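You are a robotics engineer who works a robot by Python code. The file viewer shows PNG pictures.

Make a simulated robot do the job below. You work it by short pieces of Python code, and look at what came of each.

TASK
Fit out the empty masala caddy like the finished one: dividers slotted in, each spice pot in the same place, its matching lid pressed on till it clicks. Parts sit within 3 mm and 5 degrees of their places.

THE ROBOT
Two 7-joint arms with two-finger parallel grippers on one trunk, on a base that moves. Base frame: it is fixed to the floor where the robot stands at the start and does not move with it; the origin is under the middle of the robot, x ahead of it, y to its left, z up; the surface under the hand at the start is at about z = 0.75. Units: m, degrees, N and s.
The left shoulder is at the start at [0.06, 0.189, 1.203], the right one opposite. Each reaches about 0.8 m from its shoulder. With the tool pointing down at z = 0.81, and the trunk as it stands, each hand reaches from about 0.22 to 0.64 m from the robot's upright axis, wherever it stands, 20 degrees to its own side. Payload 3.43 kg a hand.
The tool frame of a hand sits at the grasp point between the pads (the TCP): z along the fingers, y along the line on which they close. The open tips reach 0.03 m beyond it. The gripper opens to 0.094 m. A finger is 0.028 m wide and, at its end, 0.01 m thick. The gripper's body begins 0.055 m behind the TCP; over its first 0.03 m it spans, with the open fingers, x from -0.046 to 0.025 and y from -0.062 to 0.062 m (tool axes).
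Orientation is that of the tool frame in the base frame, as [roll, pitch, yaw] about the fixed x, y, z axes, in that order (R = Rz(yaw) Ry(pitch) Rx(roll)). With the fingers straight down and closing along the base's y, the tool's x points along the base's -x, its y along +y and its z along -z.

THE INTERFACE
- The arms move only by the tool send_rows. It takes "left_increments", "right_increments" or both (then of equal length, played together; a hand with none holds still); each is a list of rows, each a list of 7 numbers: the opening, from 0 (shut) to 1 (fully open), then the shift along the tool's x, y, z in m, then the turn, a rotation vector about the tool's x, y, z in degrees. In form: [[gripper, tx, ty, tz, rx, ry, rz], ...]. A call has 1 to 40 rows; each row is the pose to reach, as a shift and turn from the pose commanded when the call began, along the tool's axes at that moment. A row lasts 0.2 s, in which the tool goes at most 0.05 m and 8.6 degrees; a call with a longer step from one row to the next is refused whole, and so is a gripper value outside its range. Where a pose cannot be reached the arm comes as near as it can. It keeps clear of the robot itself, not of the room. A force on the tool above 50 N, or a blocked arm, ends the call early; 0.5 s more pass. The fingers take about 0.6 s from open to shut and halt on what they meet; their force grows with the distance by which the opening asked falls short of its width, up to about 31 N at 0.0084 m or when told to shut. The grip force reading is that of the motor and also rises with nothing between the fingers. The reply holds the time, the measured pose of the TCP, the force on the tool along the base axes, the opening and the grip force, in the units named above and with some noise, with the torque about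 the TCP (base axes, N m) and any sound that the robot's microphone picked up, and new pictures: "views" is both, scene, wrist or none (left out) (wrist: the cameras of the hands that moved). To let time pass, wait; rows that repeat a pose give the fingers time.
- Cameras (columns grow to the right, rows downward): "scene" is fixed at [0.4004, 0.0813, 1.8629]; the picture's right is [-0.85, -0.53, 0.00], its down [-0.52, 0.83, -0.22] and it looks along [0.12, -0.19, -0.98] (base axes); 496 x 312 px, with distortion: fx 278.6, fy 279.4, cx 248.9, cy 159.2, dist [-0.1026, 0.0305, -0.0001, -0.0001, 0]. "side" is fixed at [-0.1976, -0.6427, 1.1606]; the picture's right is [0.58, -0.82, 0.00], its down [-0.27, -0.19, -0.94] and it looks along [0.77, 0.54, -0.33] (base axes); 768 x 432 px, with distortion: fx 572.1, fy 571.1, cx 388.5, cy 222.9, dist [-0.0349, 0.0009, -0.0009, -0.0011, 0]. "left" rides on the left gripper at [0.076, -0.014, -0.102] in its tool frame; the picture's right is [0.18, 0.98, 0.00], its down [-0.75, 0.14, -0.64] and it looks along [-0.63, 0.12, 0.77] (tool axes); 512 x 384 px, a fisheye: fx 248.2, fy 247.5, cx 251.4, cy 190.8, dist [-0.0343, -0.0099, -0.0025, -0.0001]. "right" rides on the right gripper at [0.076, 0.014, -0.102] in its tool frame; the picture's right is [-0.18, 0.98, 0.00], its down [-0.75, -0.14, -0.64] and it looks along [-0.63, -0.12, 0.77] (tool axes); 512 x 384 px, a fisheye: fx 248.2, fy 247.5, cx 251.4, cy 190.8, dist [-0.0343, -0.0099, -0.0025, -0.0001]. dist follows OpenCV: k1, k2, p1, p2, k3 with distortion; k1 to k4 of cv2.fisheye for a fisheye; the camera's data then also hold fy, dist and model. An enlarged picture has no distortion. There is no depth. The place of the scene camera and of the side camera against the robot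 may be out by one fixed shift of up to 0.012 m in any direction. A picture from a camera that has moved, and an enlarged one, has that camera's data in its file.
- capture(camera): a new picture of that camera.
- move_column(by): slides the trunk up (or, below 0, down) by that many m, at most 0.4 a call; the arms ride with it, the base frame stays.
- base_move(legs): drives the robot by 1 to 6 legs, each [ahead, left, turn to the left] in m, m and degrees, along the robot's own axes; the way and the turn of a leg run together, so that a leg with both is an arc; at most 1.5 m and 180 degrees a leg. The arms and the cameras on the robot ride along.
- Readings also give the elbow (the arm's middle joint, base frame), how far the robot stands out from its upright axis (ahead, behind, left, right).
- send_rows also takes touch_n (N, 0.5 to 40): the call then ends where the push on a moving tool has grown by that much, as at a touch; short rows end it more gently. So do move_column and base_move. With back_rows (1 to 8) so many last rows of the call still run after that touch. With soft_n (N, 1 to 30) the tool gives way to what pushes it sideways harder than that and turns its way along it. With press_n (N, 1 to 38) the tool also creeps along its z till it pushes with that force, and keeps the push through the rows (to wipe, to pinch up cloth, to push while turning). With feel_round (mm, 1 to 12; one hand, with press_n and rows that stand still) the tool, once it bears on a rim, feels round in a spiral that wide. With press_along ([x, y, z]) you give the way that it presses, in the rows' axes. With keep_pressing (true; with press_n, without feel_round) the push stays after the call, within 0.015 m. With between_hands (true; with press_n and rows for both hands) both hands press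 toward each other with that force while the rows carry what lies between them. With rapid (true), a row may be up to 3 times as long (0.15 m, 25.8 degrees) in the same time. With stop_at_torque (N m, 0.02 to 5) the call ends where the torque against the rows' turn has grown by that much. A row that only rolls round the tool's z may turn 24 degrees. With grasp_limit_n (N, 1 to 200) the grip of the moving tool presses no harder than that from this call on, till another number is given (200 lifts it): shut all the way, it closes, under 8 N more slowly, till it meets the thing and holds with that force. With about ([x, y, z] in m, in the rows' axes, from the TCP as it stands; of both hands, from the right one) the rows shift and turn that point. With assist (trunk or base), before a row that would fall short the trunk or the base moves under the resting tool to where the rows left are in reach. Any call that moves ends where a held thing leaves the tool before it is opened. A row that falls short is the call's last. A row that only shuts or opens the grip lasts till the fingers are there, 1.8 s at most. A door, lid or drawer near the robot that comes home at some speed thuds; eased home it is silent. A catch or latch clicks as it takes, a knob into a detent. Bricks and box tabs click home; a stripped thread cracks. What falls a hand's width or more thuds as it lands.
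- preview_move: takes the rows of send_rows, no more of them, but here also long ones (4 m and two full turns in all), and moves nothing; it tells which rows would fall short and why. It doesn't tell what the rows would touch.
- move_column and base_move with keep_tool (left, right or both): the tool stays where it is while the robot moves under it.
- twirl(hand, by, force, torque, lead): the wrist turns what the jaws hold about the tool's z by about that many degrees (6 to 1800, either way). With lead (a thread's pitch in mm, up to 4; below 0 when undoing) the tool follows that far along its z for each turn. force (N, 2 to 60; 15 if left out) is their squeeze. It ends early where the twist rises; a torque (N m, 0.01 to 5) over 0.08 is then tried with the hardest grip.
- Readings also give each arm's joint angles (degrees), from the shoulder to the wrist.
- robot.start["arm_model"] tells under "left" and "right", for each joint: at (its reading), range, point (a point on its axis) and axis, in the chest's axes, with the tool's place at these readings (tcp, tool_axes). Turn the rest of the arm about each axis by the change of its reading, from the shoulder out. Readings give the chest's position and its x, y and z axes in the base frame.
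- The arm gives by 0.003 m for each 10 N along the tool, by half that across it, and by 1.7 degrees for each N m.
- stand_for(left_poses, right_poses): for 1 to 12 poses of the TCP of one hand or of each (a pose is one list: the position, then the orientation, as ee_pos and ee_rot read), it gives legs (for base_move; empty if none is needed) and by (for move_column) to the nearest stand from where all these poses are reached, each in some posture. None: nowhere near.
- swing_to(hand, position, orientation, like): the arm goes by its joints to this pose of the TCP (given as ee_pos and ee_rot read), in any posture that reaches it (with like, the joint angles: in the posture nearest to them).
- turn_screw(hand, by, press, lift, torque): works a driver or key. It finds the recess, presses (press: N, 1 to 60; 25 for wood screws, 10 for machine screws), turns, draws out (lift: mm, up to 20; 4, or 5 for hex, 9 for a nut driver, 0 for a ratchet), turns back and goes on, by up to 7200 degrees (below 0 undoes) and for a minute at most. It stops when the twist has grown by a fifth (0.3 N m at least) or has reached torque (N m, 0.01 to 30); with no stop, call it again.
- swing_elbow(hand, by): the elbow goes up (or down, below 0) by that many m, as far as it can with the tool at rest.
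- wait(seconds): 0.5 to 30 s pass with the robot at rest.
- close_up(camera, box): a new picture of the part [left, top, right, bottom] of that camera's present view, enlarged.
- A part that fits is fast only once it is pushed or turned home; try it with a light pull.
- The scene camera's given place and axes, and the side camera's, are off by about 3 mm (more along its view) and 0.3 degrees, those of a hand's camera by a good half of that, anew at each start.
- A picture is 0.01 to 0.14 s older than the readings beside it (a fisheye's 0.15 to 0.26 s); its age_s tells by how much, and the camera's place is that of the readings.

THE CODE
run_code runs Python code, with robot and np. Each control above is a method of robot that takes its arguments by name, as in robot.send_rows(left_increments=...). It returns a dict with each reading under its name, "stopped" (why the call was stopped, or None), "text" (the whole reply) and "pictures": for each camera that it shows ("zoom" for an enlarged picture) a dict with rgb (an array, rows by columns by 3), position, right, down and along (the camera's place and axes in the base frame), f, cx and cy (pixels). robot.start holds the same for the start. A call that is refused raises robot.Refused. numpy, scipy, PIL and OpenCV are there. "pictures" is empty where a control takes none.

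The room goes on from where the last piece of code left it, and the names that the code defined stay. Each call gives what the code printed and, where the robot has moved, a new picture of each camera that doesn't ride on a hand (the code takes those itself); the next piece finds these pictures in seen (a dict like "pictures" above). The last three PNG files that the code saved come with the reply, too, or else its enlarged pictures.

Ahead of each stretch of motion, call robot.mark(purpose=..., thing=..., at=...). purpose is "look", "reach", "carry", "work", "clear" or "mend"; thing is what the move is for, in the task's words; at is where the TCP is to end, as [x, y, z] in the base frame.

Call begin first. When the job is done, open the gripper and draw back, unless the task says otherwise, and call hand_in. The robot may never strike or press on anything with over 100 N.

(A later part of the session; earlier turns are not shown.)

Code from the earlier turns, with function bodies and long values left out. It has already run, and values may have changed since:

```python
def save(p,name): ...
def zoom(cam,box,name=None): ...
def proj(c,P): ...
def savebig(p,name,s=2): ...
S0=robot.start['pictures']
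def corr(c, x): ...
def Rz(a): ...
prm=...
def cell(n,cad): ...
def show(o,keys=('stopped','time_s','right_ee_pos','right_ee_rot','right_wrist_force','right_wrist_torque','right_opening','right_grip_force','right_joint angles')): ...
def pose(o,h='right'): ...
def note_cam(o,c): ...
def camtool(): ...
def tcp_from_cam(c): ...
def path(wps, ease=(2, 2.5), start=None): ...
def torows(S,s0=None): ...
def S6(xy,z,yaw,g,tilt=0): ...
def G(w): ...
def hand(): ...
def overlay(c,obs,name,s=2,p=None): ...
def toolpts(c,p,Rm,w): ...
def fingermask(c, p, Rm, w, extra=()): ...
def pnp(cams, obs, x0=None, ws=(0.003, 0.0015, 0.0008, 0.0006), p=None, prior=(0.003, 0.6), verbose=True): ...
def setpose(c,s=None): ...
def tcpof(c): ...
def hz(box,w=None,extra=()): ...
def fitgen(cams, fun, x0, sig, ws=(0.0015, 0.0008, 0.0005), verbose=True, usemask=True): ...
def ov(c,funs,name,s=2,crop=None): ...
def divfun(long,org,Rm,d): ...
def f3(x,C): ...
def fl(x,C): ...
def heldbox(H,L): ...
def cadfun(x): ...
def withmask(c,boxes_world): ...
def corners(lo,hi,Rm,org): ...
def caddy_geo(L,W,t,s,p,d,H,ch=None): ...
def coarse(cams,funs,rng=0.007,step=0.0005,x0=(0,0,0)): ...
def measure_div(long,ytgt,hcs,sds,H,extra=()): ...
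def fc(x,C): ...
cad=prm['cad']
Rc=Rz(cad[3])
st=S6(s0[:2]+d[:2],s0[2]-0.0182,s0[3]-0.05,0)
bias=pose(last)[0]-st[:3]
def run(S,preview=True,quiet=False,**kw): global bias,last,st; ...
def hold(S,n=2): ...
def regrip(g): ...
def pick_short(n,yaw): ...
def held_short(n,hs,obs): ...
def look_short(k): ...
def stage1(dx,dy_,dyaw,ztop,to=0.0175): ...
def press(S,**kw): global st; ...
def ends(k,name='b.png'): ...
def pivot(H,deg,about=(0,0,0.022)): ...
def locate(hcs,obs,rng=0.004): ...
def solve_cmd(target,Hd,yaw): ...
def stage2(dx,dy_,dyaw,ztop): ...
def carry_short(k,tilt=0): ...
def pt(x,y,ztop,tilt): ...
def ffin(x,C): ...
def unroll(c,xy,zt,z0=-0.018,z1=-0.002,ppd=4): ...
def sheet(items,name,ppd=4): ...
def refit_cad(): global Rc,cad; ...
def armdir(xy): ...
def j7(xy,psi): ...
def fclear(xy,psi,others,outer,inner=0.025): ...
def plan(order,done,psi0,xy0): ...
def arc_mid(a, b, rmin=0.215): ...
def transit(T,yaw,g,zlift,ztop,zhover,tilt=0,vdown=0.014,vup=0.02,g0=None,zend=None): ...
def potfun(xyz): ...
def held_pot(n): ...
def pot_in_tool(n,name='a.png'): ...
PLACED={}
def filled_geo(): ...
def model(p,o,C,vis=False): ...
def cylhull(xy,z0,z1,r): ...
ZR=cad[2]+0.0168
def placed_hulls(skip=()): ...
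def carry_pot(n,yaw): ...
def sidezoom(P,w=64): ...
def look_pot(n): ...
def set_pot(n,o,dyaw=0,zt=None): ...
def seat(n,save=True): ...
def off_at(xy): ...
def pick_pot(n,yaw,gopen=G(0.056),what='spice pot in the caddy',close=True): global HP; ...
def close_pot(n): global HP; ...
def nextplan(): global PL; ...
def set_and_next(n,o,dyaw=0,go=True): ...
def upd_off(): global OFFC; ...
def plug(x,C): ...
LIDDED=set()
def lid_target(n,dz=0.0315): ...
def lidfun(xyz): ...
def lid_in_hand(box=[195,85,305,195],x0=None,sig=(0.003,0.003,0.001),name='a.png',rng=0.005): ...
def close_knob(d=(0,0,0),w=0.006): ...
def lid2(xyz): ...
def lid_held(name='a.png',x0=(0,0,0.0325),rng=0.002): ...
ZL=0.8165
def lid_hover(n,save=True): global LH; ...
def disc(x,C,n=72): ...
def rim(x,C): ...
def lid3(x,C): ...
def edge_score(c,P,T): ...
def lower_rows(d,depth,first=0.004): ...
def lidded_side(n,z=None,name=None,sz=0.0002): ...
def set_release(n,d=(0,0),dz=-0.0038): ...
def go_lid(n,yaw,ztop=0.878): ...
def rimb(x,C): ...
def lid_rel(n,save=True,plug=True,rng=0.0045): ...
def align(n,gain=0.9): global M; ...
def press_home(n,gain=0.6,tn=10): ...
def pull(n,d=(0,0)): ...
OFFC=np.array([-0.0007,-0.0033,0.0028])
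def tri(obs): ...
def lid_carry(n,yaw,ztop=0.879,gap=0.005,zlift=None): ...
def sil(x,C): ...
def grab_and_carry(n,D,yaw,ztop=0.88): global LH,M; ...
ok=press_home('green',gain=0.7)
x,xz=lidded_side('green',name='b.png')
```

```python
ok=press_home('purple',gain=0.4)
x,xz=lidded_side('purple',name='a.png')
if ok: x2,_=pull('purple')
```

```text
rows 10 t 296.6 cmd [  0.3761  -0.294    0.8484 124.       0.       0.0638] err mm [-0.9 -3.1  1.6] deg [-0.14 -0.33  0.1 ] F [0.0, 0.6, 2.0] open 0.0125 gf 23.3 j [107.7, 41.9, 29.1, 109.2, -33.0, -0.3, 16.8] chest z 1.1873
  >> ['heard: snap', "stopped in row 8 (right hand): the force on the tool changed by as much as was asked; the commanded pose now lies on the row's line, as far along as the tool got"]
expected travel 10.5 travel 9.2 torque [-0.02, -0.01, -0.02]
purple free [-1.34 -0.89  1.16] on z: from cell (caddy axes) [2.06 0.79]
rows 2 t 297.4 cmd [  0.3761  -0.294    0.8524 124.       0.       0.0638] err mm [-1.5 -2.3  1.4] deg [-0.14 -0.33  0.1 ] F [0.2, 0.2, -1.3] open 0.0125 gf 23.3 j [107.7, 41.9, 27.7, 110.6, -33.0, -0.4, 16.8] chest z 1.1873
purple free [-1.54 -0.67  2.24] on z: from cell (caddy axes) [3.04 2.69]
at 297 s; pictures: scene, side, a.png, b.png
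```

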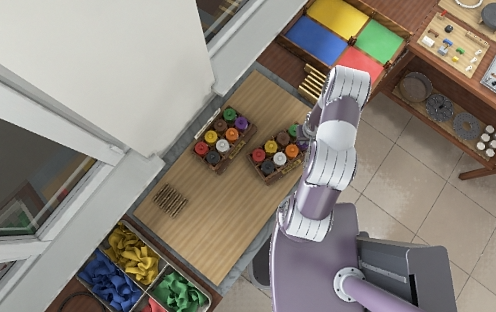

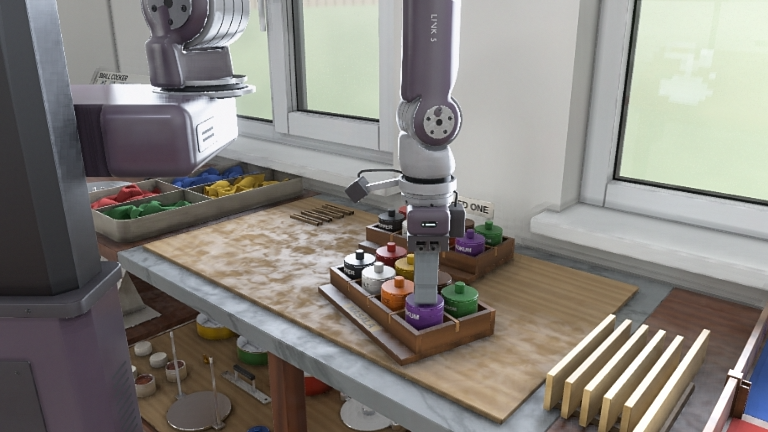

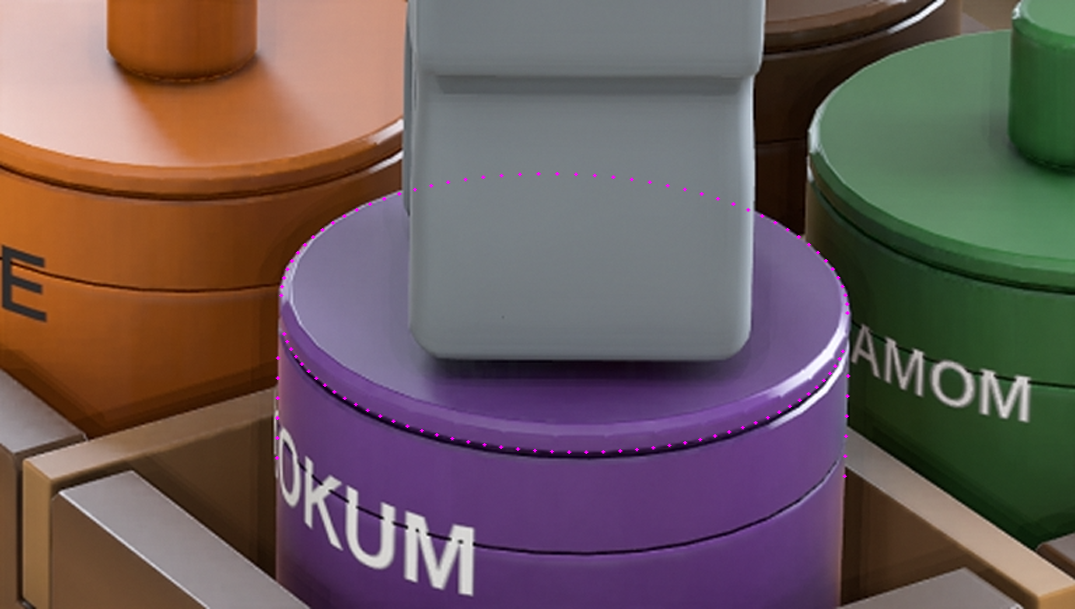

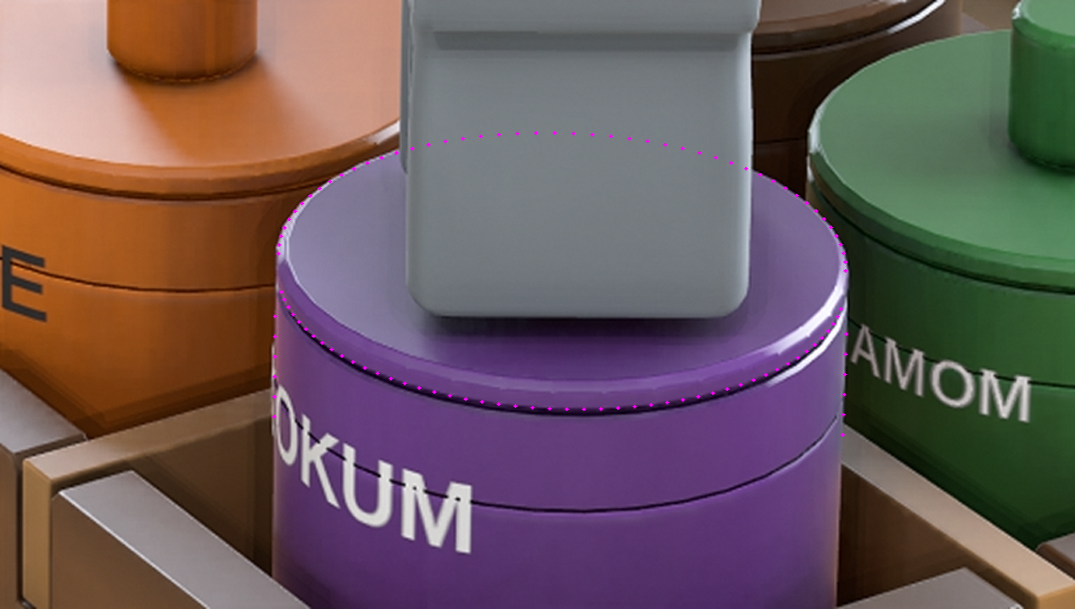

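```python
d=Rc[:2,:2]@np.array([-0.0017,-0.0005]); a=st+[d[0]*0.8,d[1]*0.8,-0.0015,0,0,0]; b=st+[d[0],d[1],-0.0039,0,0,0]
robot.mark(purpose='work',thing='purple lid',at=[float(v) for v in b[:3]])
run(np.array([a,b]),preview=False)
x,xz=lidded_side('purple',name='a.png')
h=hz([170,50,330,210]); save(h,'b.png')
print(robot.start['right_ee_pos'],robot.start['right_ee_rot'])
```

```text
rows 2 t 298.0 cmd [  0.3743  -0.2938   0.8485 124.       0.       0.0638] err mm [-1.  -1.2  2. ] deg [ 0.   -0.36  0.1 ] F [0.1, -0.2, -1.3] open 0.0125 gf 22.8 j [107.9, 41.4, 29.7, 109.0, -33.0, -0.3, 16.6] chest z 1.1874
purple free [-2.16 -0.14  1.1 ] on z: from cell (caddy axes) [0.95 1.06]
[0.3011, -0.1774, 1.1007] [-179.9, -0.1, 180.0]
at 298 s; pictures: scene, side, a.png, b.png
```

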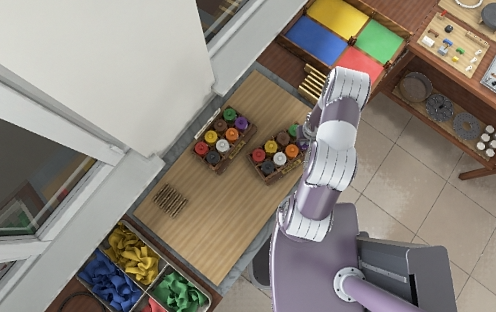

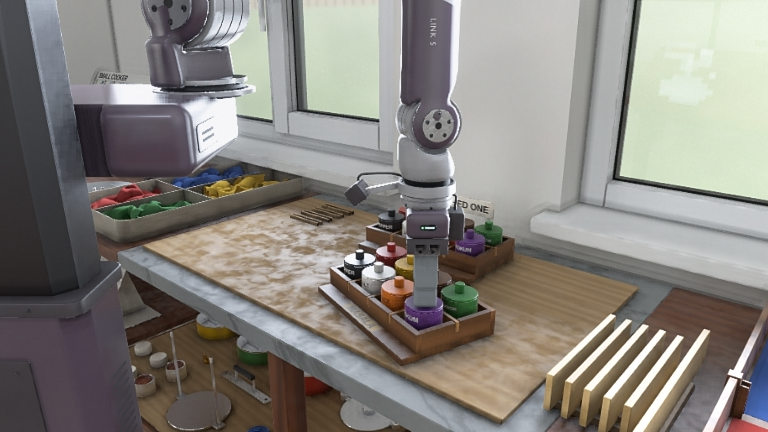

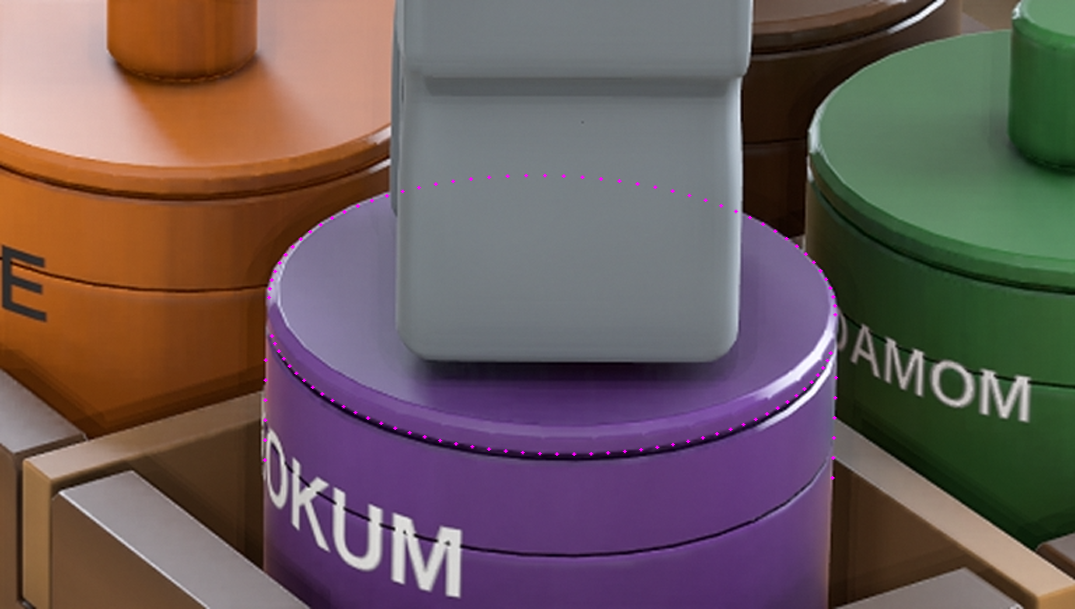

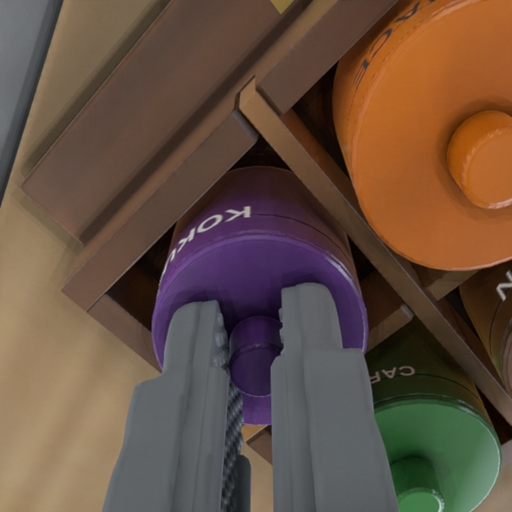

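```python
E=[0.30,-0.36,1.0]
robot.mark(purpose='clear',thing='purple lid',at=E)
regrip(G(0.03)); LIDDED.add('purple')
S=path([(S6(st[:2],0.89,124,G(0.03)),0.025,0.015),(S6(E[:2],E[2],124,1.0),0.04,0)])
run(S)
a=zoom('scene',[235,112,325,192]); savebig(a,'a.png',2)
b=zoom('side',[310,200,520,370]); savebig(b,'b.png',2)
c=hand(); savebig(c,'c.png',2)
```

```text
rows 1 t 298.6 cmd [  0.3743  -0.2938   0.8485 124.       0.       0.3191] err mm [-1.2 -3.4  1.9] deg [-0.05 -0.28  0.1 ] F [-0.2, 0.3, -0.5] open 0.0295 gf 0.2 j [108.1, 41.8, 29.0, 109.4, -33.1, -0.3, 16.5] chest z 1.1874
rows 8 t 301.1 cmd [  0.3   -0.36   1.   124.     0.     1.  ] err mm [-1.  -2.2  1.4] deg [ 0.14 -0.39  0.1 ] F [0.4, -0.4, -0.2] open 0.0933 gf 0.0 j [123.0, 41.3, -16.6, 129.1, 0.5, 26.2, -31.9] chest z 1.1842
at 301 s; pictures: scene, side, a.png, b.png, c.png
```

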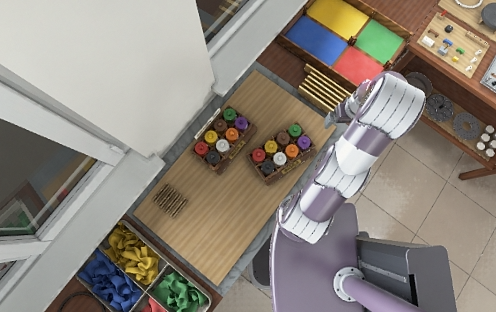

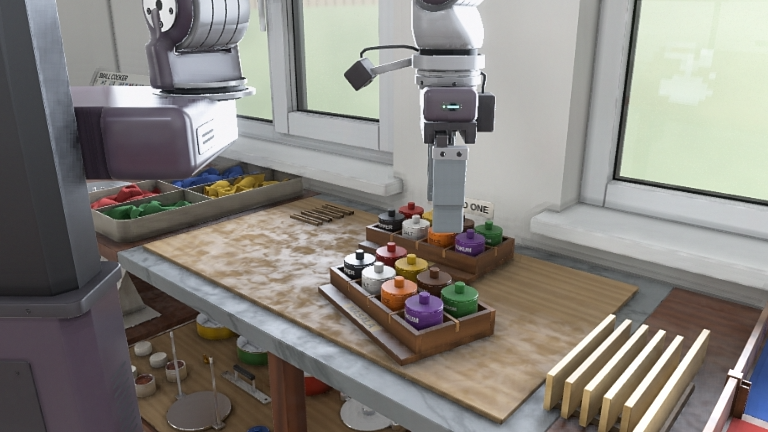

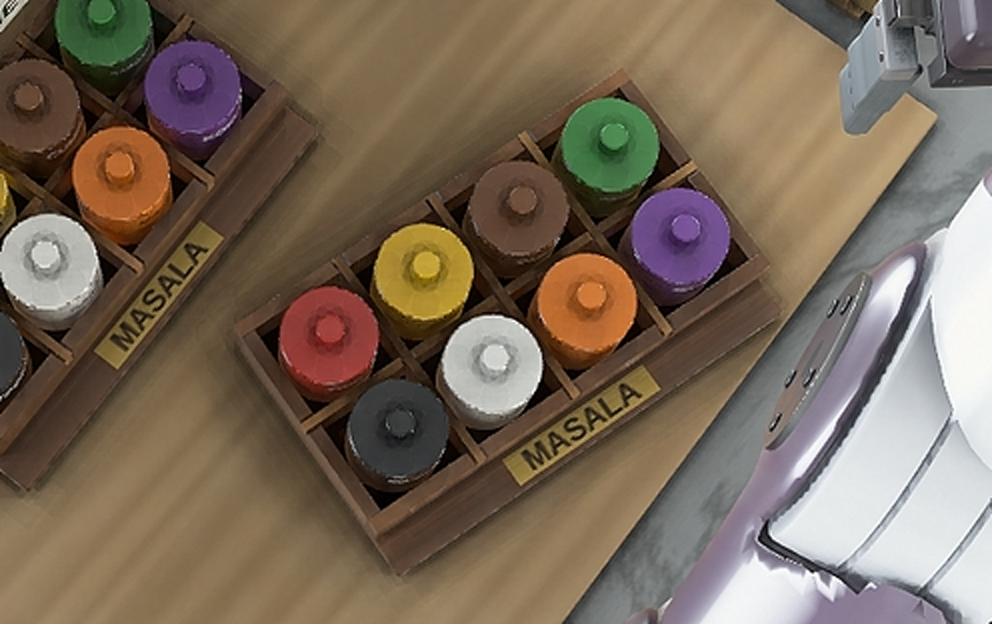

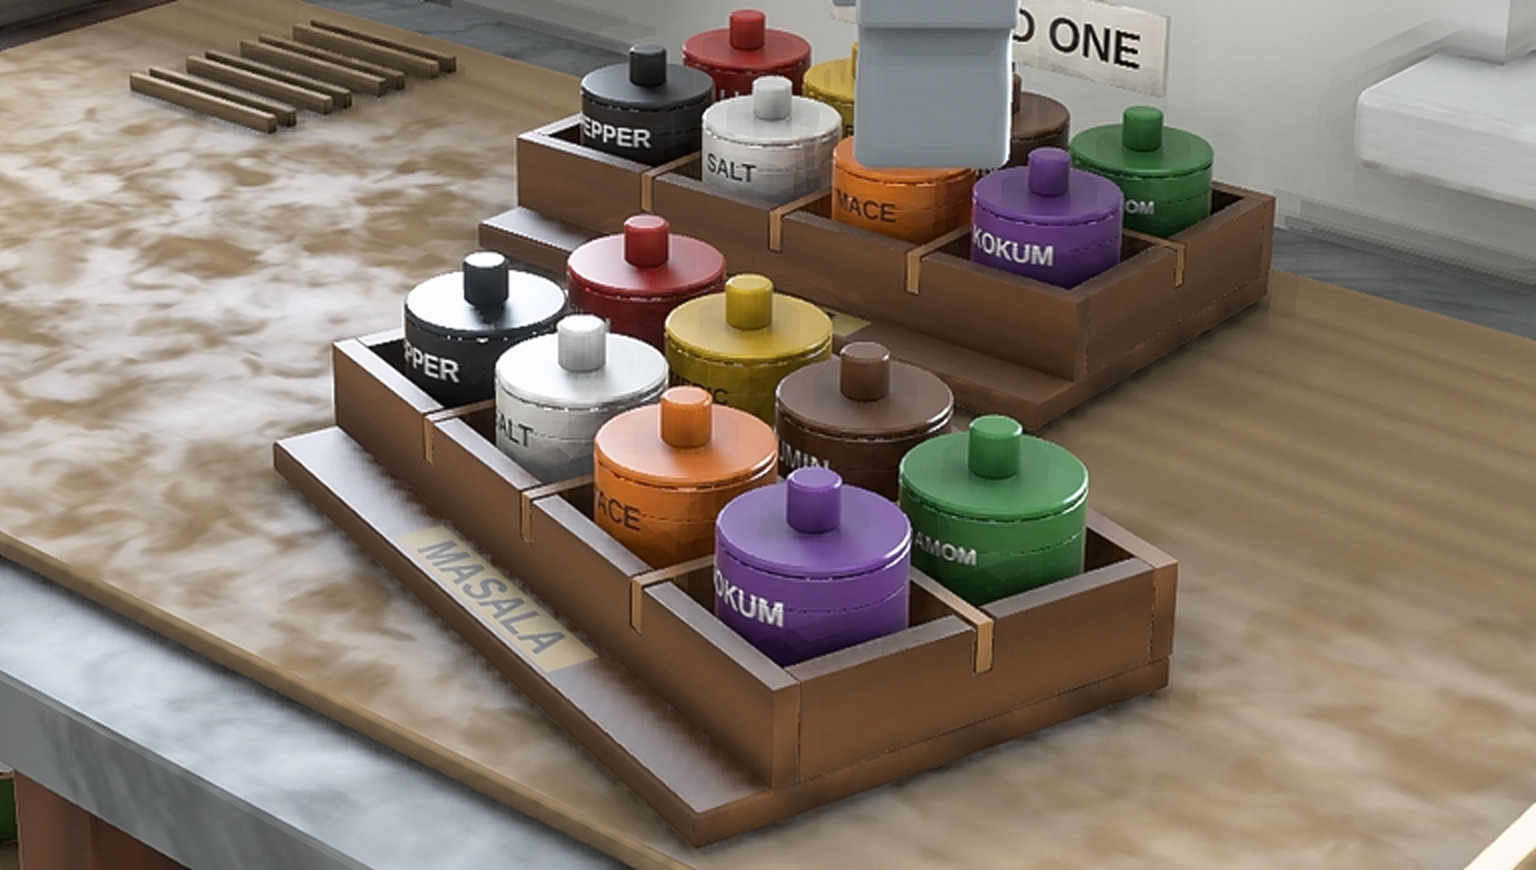

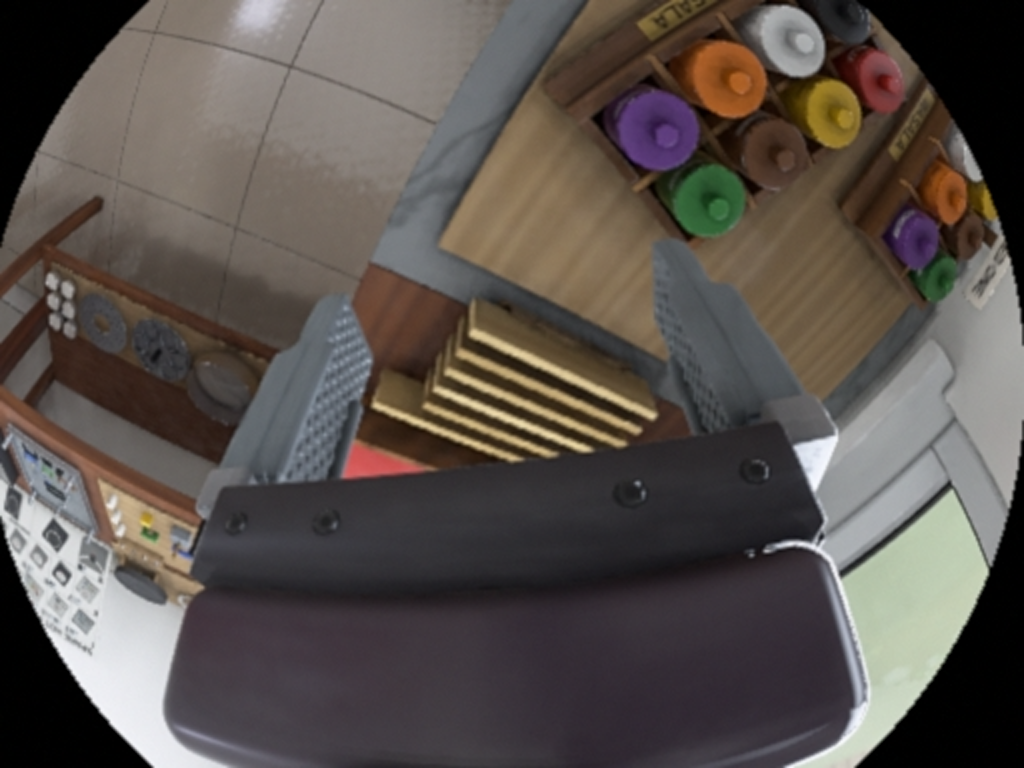

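```python
def scz(P,w=21):
    q=proj(S0['scene'],[P])[0]; h=w*312/496; return corr(zoom('scene',[int(q[0]-w*1.6),int(q[1]-h*1.6),int(q[0]+w*1.6),int(q[1]+h*1.6)]),prm['cS'])
# caddy pose
cams=[withmask(c,placed_hulls()) for c in [sidezoom(np.r_[cell('white',cad),0.79],64),sidezoom(np.r_[cell('purple',cad),0.78],75),scz(np.r_[cell('white',cad),0.8],26),scz(np.r_[cell('brown',cad),0.8],26)]]
def cf(x,C):
    p=dict(prm); c_=cad.copy(); c_[[0,1,3]]=x; p['cad']=c_; return model(p,'cadf',C,True)
xc=fitgen(cams,cf,cad[[0,1,3]],[.002,.002,1.]); print('caddy change',np.round((xc-cad[[0,1,3]])*[1e3,1e3,1],2))
cadn=cad.copy(); cadn[[0,1,3]]=xc
for n in PLACED:
    g=np.r_[PLACED[n],ZL]; sv=sidezoom(g+[0,0,0.002],40); sc=scz(g,26); C=sv['position']
    near=[m for m in PLACED if m!=n and np.linalg.norm(PLACED[m]-C[:2])<np.linalg.norm(PLACED[n]-C[:2])-0.01]
    sv=withmask(sv,[cylhull(PLACED[m],cad[2],ZR+0.003,0.0255) for m in near]+[cylhull(PLACED[m],ZR,ZR+0.017,0.008) for m in near])
    x=fitgen([sv,sc],lambda x,C:lid2(x)(C),g,[.002,.002,.001],ws=(0.0012,0.0008,0.0005),verbose=False)
    o=Rz(cadn[3]).T@np.r_[x[:2]-cell(n,cadn),0]*1e3
    print(n,'from cell centre mm',np.round(o[:2],1),round(float(np.linalg.norm(o)),1),'height vs finished mm',round((x[2]-ZL)*1e3,1))
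save(sidezoom(np.r_[cell('purple',cad),0.80],64),'a.png'); save(sidezoom(np.r_[cell('black',cad),0.80],64),'b.png')
ov(cams[1],[lambda C:cf(xc,C)],'c.png',1.6)
```

```text
fit n 664 med 0.114
caddy change [-0.04 -0.13 -0.01]
purple from cell centre mm [1.  0.4] 1.0 height vs finished mm -0.1
green from cell centre mm [1.  1.4] 1.7 height vs finished mm -0.2
brown from cell centre mm [-0.2  0.3] 0.4 height vs finished mm 0.1
white from cell centre mm [ 0.4 -0. ] 0.4 height vs finished mm 0.0
black from cell centre mm [-0.3 -1.8] 1.8 height vs finished mm 0.0
red from cell centre mm [-0.7 -0. ] 0.7 height vs finished mm 0.0
yellow from cell centre mm [-0.3  0.8] 0.9 height vs finished mm -0.1
orange from cell centre mm [-0.4  0.9] 1.0 height vs finished mm -0.1
at 301 s; pictures: a.png, b.png, c.png
```

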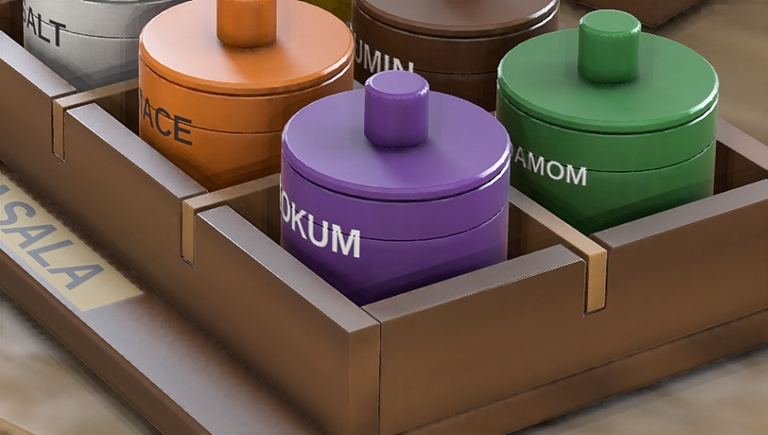

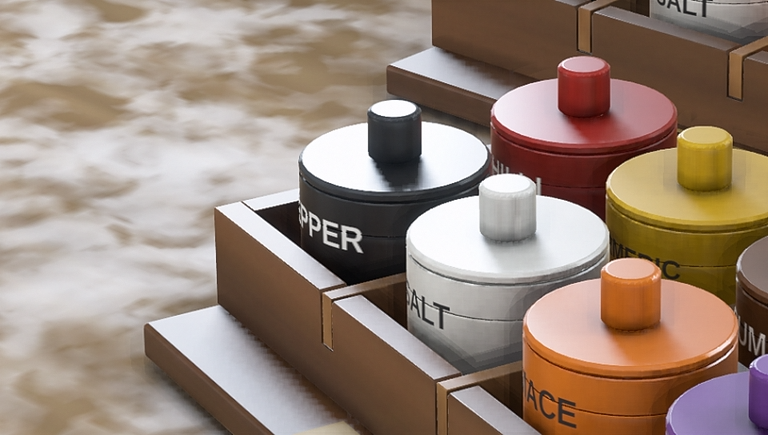

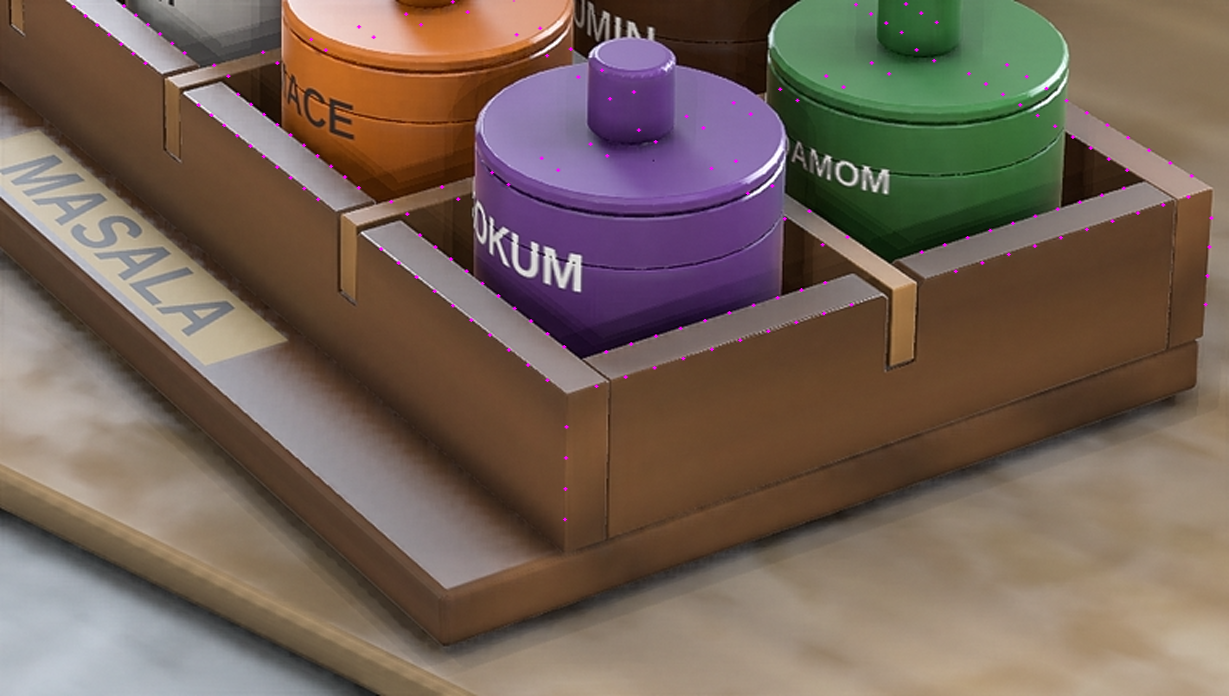

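Request:
hand_in()

```text
Handed in.
```

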